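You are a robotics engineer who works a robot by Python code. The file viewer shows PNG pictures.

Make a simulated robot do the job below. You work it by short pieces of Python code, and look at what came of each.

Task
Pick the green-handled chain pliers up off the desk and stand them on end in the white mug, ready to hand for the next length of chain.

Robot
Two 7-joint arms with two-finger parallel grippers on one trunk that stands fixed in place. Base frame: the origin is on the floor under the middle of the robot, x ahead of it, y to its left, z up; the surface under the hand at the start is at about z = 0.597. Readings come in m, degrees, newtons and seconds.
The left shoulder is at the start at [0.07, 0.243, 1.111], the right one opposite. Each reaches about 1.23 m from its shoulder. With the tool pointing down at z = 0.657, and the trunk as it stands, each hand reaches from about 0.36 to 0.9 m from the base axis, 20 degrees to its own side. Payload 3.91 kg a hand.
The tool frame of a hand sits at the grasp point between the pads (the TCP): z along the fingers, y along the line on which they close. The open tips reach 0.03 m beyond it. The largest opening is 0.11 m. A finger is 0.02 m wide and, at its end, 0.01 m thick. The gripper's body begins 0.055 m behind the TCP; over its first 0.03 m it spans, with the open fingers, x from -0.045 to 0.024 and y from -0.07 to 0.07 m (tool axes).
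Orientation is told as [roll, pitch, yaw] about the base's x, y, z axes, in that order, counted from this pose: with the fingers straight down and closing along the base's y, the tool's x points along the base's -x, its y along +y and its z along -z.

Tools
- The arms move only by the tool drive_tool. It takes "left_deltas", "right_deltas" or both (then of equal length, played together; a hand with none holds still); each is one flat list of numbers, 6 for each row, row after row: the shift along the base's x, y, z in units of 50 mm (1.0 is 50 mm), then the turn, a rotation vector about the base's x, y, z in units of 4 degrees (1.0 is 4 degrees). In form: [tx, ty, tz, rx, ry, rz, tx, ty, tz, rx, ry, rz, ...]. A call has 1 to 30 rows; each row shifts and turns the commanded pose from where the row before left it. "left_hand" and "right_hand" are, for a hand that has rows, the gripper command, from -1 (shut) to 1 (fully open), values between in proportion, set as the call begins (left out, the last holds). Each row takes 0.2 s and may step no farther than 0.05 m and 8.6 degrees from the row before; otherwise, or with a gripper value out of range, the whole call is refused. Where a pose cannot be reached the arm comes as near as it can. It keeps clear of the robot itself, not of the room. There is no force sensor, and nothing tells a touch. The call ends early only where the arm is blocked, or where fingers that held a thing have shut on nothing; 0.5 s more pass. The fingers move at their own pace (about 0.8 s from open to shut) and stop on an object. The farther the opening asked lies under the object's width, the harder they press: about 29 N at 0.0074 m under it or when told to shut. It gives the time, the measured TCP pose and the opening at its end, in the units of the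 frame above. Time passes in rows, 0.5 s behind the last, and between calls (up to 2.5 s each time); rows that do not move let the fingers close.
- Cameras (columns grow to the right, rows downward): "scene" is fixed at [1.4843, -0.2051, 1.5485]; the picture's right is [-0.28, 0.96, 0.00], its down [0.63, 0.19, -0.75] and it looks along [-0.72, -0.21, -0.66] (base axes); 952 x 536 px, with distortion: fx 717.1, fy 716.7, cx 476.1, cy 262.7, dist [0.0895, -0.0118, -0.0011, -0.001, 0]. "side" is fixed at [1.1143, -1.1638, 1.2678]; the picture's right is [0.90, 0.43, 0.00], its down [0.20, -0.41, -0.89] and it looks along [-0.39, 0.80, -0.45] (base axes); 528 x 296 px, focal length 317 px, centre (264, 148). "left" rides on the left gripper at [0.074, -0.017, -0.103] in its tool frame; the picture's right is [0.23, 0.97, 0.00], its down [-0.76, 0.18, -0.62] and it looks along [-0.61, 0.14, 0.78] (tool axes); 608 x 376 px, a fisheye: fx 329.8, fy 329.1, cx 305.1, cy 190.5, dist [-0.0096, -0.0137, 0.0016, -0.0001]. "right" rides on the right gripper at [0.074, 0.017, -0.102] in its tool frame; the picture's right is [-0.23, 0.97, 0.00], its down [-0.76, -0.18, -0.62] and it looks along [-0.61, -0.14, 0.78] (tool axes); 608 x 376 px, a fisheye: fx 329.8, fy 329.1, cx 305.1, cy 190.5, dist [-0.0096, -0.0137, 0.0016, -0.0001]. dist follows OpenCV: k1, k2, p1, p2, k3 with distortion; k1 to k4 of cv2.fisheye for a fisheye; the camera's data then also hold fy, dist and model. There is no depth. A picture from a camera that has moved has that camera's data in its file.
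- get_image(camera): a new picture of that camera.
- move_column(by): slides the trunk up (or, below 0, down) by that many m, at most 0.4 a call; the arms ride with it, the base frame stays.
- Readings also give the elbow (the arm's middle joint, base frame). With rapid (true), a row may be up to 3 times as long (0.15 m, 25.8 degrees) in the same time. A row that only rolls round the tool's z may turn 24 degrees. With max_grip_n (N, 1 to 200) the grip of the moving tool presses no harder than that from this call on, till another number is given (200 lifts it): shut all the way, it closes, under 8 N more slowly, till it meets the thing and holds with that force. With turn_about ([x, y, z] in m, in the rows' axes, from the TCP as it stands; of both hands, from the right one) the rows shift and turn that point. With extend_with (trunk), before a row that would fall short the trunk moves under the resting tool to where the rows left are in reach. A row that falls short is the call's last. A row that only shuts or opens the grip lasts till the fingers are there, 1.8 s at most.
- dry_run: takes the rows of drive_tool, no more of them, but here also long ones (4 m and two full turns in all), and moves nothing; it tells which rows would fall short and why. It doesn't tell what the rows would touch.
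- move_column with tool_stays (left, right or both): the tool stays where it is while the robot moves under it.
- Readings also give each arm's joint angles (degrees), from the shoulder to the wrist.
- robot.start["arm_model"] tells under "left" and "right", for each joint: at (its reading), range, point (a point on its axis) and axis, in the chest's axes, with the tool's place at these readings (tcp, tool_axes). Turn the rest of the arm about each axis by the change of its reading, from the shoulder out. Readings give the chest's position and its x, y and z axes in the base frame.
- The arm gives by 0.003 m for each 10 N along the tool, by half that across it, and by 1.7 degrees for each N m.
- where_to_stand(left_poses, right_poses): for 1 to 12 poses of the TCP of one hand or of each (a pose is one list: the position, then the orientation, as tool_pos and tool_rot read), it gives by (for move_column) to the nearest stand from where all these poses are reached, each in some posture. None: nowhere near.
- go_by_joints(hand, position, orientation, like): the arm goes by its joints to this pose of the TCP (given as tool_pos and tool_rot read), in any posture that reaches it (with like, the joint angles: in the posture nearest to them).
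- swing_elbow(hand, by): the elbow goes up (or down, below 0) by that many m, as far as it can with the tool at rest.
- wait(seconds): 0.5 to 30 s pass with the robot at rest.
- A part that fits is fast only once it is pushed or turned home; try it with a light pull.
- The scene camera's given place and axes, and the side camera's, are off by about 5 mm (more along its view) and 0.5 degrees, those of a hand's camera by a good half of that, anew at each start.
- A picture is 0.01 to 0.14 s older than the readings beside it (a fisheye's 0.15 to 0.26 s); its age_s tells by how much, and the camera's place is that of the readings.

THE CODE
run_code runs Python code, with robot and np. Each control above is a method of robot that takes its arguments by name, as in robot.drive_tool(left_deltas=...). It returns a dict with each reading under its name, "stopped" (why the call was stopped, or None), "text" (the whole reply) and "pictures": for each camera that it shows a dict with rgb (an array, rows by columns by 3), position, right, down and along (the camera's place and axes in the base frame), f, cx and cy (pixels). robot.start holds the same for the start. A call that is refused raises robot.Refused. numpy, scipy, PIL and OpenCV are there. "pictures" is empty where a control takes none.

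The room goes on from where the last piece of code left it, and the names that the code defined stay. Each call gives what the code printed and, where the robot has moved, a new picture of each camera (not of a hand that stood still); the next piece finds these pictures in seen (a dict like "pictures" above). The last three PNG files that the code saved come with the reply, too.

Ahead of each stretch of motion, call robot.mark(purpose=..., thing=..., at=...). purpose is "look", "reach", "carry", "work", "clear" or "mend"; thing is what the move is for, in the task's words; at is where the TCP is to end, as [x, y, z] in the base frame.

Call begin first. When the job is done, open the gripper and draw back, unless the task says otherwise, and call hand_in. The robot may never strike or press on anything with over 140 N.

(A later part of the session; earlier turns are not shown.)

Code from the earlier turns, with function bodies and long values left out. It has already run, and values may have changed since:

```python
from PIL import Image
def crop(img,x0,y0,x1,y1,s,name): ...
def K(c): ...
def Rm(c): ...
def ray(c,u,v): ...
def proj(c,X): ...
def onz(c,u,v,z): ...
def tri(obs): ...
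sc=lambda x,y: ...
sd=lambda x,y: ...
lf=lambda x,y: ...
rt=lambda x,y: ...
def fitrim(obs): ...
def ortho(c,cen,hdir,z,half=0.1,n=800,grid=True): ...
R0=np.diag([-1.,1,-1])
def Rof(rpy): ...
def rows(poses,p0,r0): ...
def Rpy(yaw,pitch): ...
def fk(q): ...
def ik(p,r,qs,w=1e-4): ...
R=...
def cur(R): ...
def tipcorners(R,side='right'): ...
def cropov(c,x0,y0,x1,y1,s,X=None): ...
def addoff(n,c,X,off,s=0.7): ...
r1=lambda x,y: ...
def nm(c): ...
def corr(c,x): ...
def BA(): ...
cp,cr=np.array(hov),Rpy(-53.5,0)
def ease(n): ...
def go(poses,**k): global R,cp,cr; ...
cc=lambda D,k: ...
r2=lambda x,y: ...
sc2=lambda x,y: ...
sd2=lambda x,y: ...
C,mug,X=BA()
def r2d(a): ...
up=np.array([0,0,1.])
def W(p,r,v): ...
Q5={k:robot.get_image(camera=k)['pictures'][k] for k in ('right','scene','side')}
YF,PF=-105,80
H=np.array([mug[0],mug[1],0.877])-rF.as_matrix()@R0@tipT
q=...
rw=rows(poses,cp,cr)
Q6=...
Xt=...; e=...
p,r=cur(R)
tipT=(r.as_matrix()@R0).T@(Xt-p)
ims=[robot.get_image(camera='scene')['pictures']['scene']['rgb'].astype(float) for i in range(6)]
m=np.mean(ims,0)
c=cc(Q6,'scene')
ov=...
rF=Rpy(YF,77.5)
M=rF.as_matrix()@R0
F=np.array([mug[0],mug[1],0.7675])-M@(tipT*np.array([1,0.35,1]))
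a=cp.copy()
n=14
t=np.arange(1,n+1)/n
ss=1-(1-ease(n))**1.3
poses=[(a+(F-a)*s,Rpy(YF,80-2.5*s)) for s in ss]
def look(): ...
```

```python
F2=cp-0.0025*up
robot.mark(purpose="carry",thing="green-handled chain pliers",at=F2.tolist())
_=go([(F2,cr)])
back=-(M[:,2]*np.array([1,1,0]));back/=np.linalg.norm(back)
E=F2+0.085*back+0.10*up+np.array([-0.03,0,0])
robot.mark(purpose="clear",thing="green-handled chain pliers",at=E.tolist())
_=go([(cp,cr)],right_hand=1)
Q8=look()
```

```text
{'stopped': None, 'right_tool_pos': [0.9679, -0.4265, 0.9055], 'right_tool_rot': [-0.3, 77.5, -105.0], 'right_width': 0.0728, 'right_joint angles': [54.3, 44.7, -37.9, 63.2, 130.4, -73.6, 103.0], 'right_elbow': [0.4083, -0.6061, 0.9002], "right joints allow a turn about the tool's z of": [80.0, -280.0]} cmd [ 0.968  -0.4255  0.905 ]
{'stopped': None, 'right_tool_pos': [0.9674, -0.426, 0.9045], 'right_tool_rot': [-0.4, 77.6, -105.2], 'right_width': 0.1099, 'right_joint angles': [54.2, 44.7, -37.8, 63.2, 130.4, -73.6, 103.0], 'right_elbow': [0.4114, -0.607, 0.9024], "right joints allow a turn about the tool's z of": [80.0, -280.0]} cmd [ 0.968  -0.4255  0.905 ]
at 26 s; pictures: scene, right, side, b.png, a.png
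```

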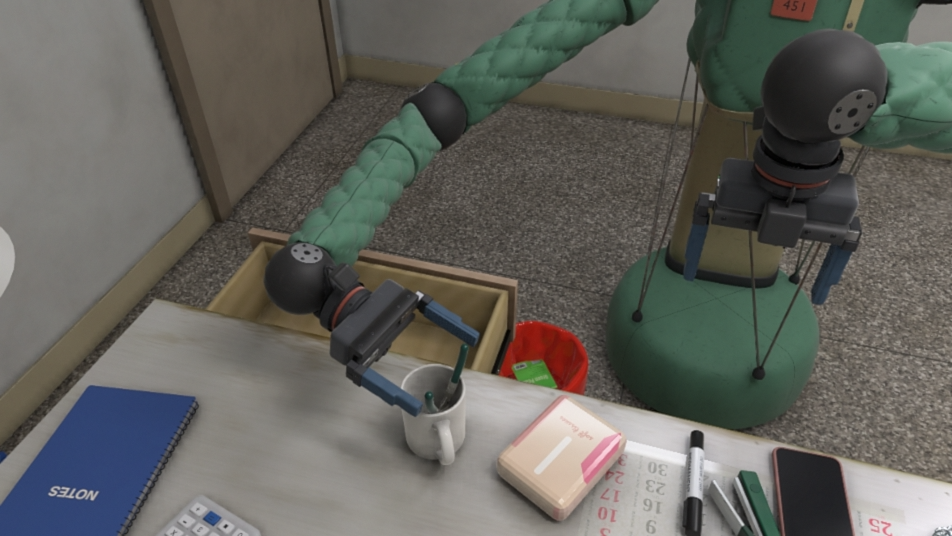

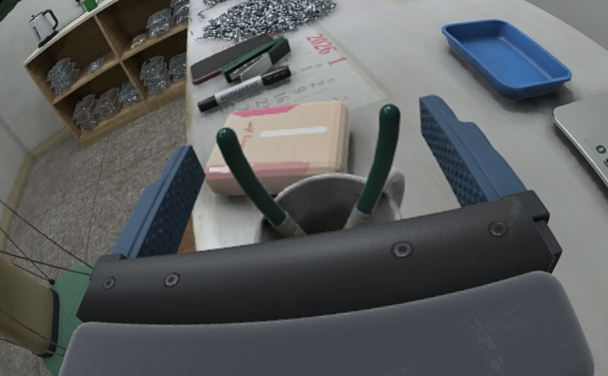

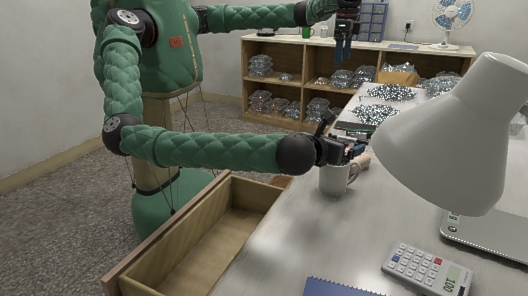

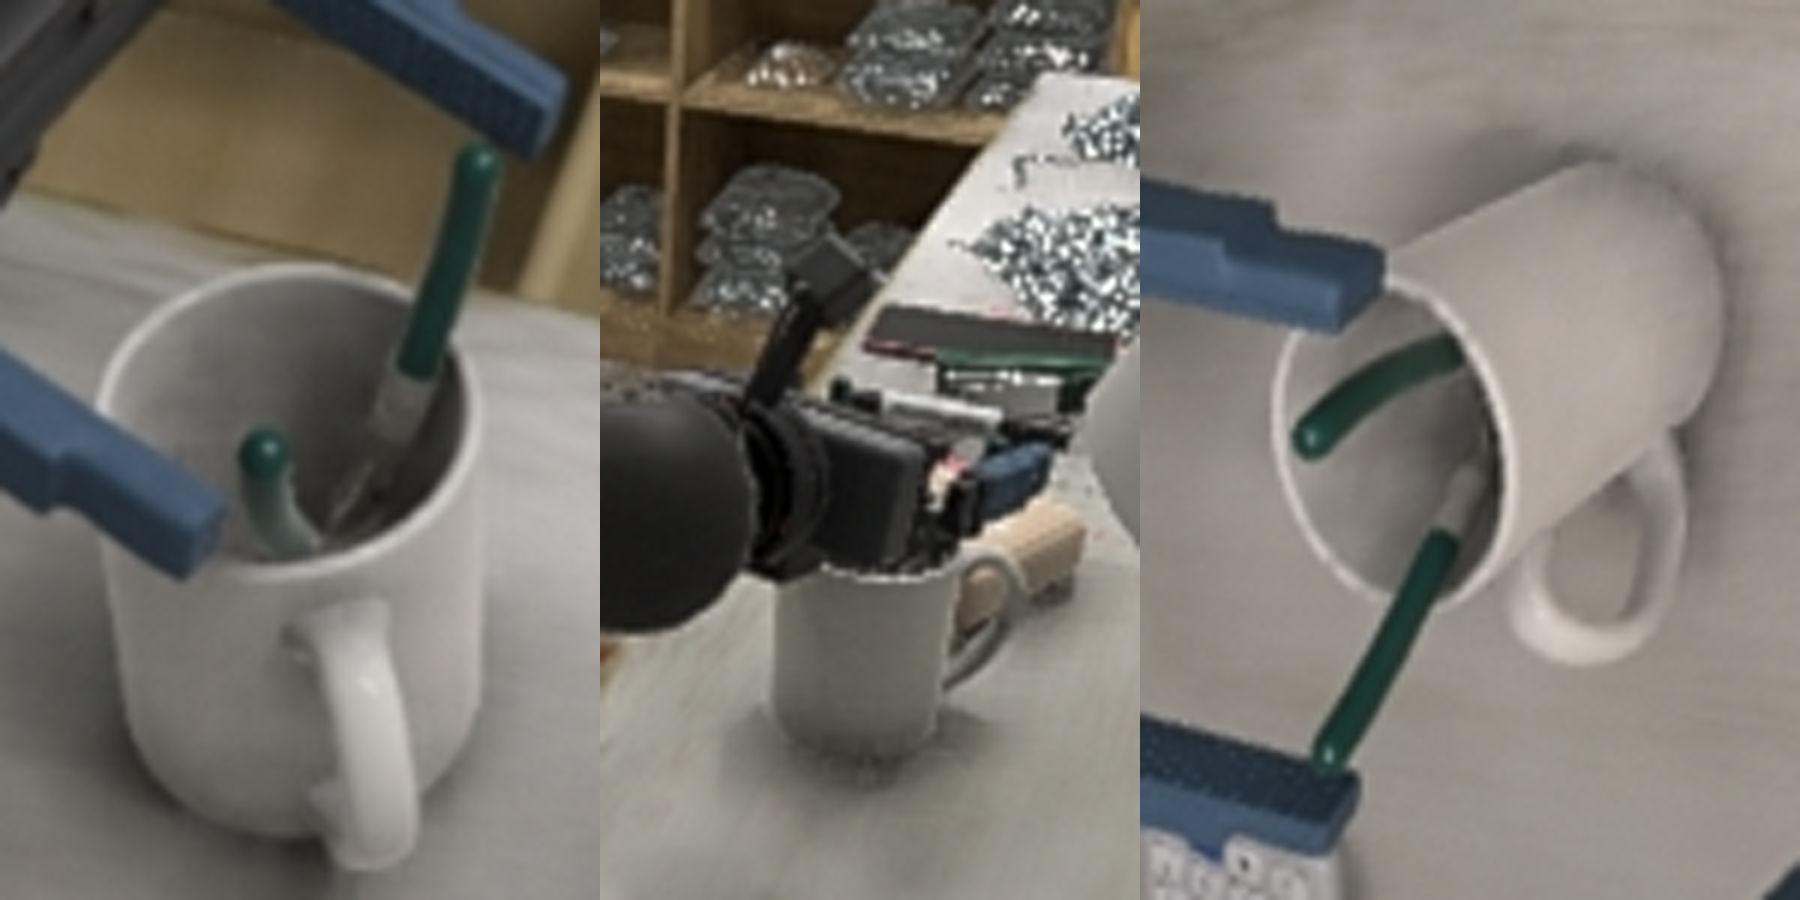

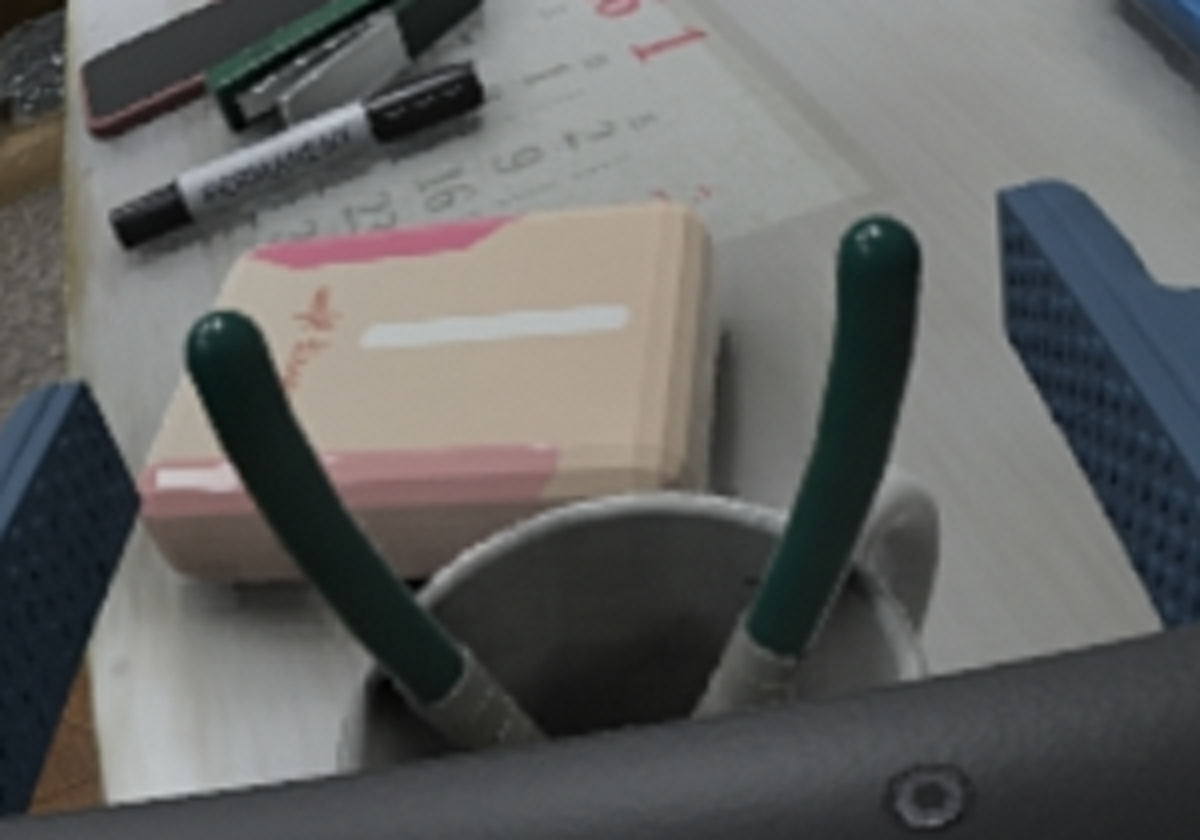

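```python
a=cp.copy()
poses=[(a+0.085*back*s+0.10*up*s**1.3+np.array([-0.03,0,0])*s**3,cr) for s in ease(8)]
t=robot.dry_run(right_deltas=rows(poses,cp,cr))['text'];print(t)
if t.startswith('every'):
    robot.mark(purpose="clear",thing="green-handled chain pliers",at=poses[-1][0].tolist())
    _=go(poses)
Q9=look()
```

```text
every row is in reach
{'stopped': None, 'right_tool_pos': [0.9165, -0.5071, 1.0053], 'right_tool_rot': [-0.5, 77.6, -105.3], 'right_width': 0.1099, 'right_joint angles': [55.9, 53.1, -35.1, 68.4, 134.2, -77.9, 108.5], 'right_elbow': [0.3698, -0.6617, 0.943], "right joints allow a turn about the tool's z of": [70.0, -290.0]} cmd [ 0.916  -0.5076  1.005 ]
at 28 s; pictures: scene, right, side, b.png, a.png
```

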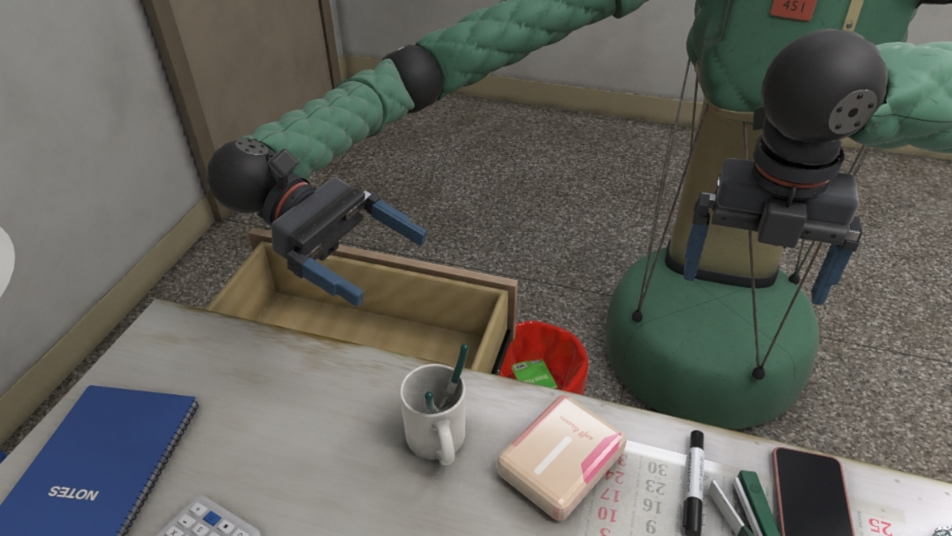

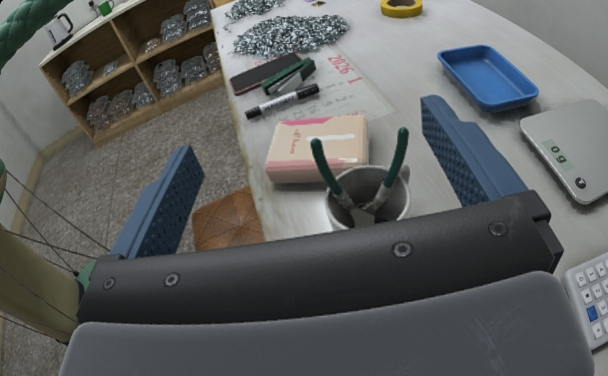

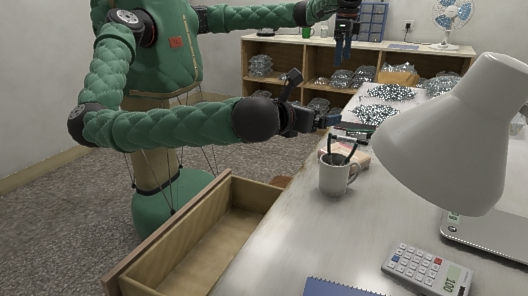

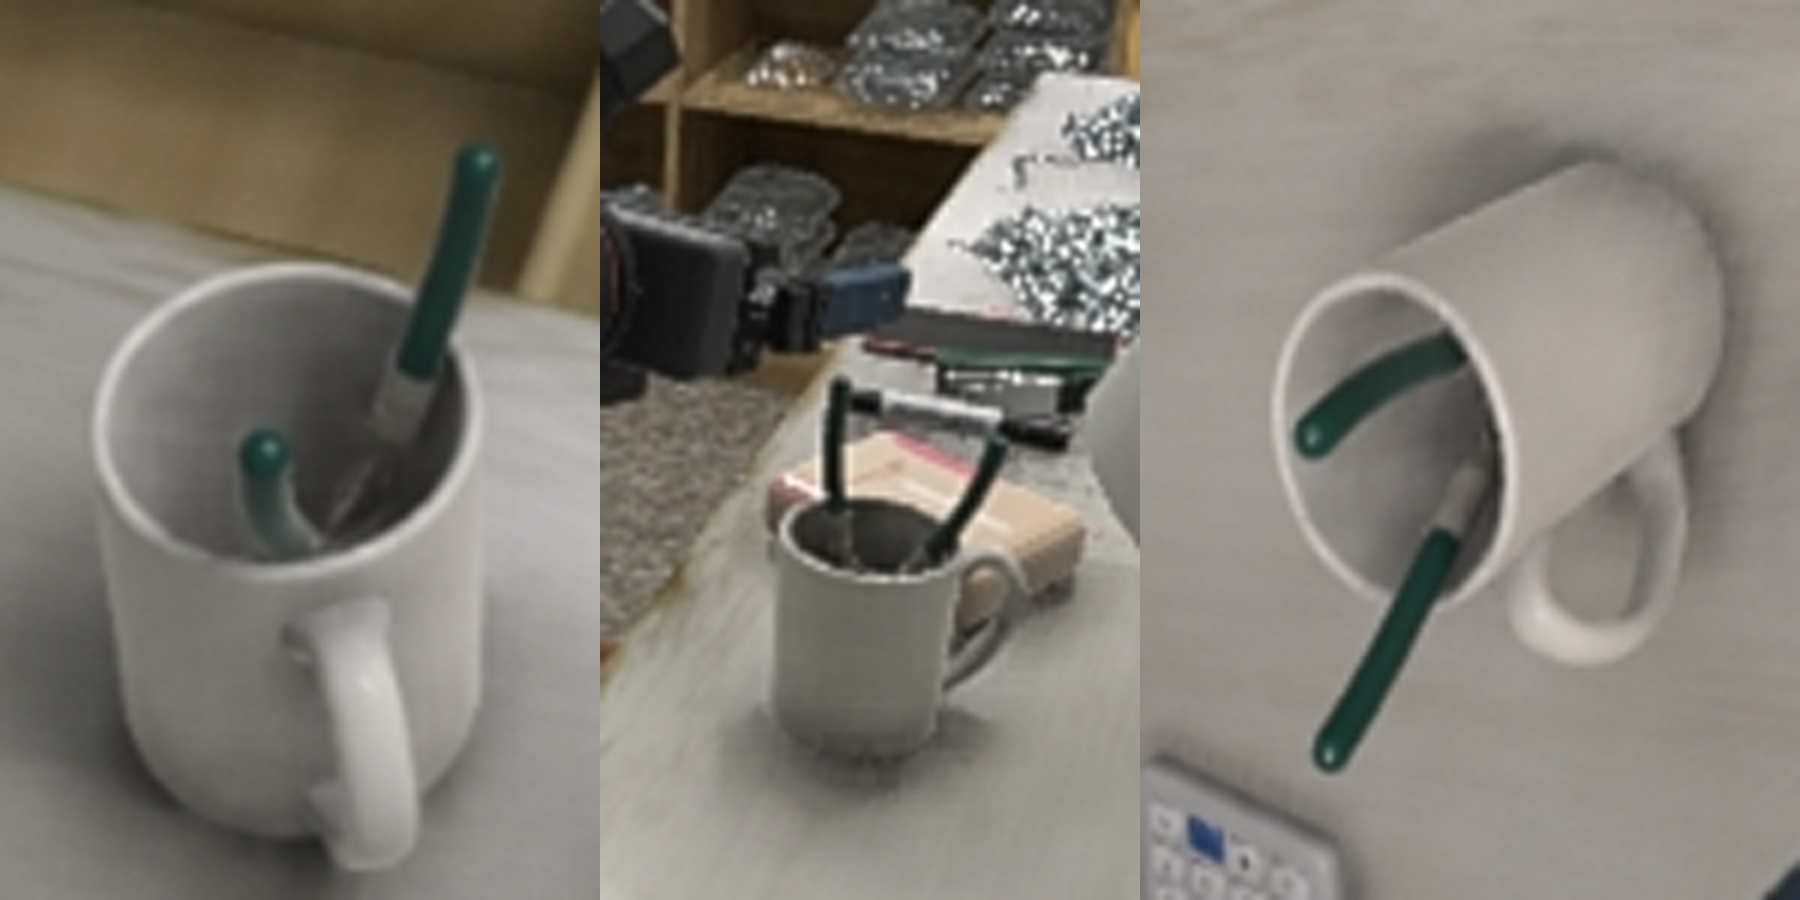

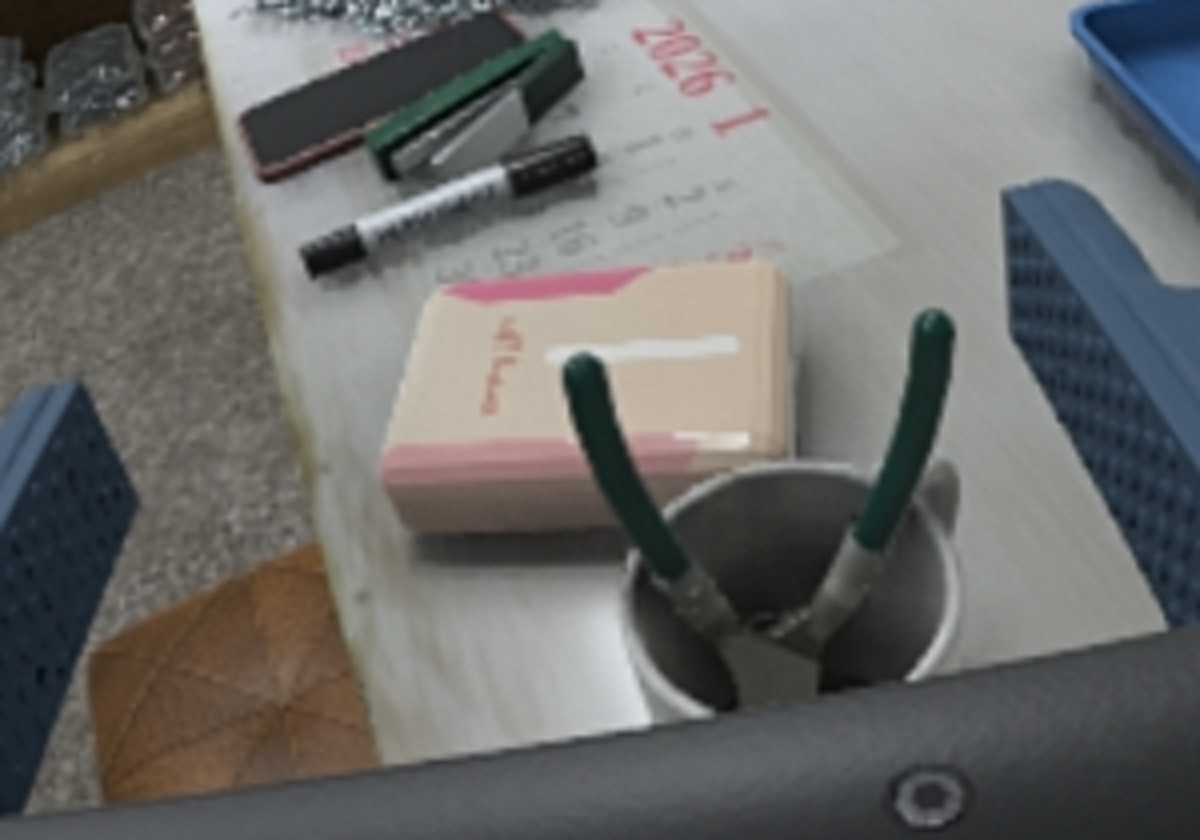

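Request:
hand_in()

```text
Handed in.
```

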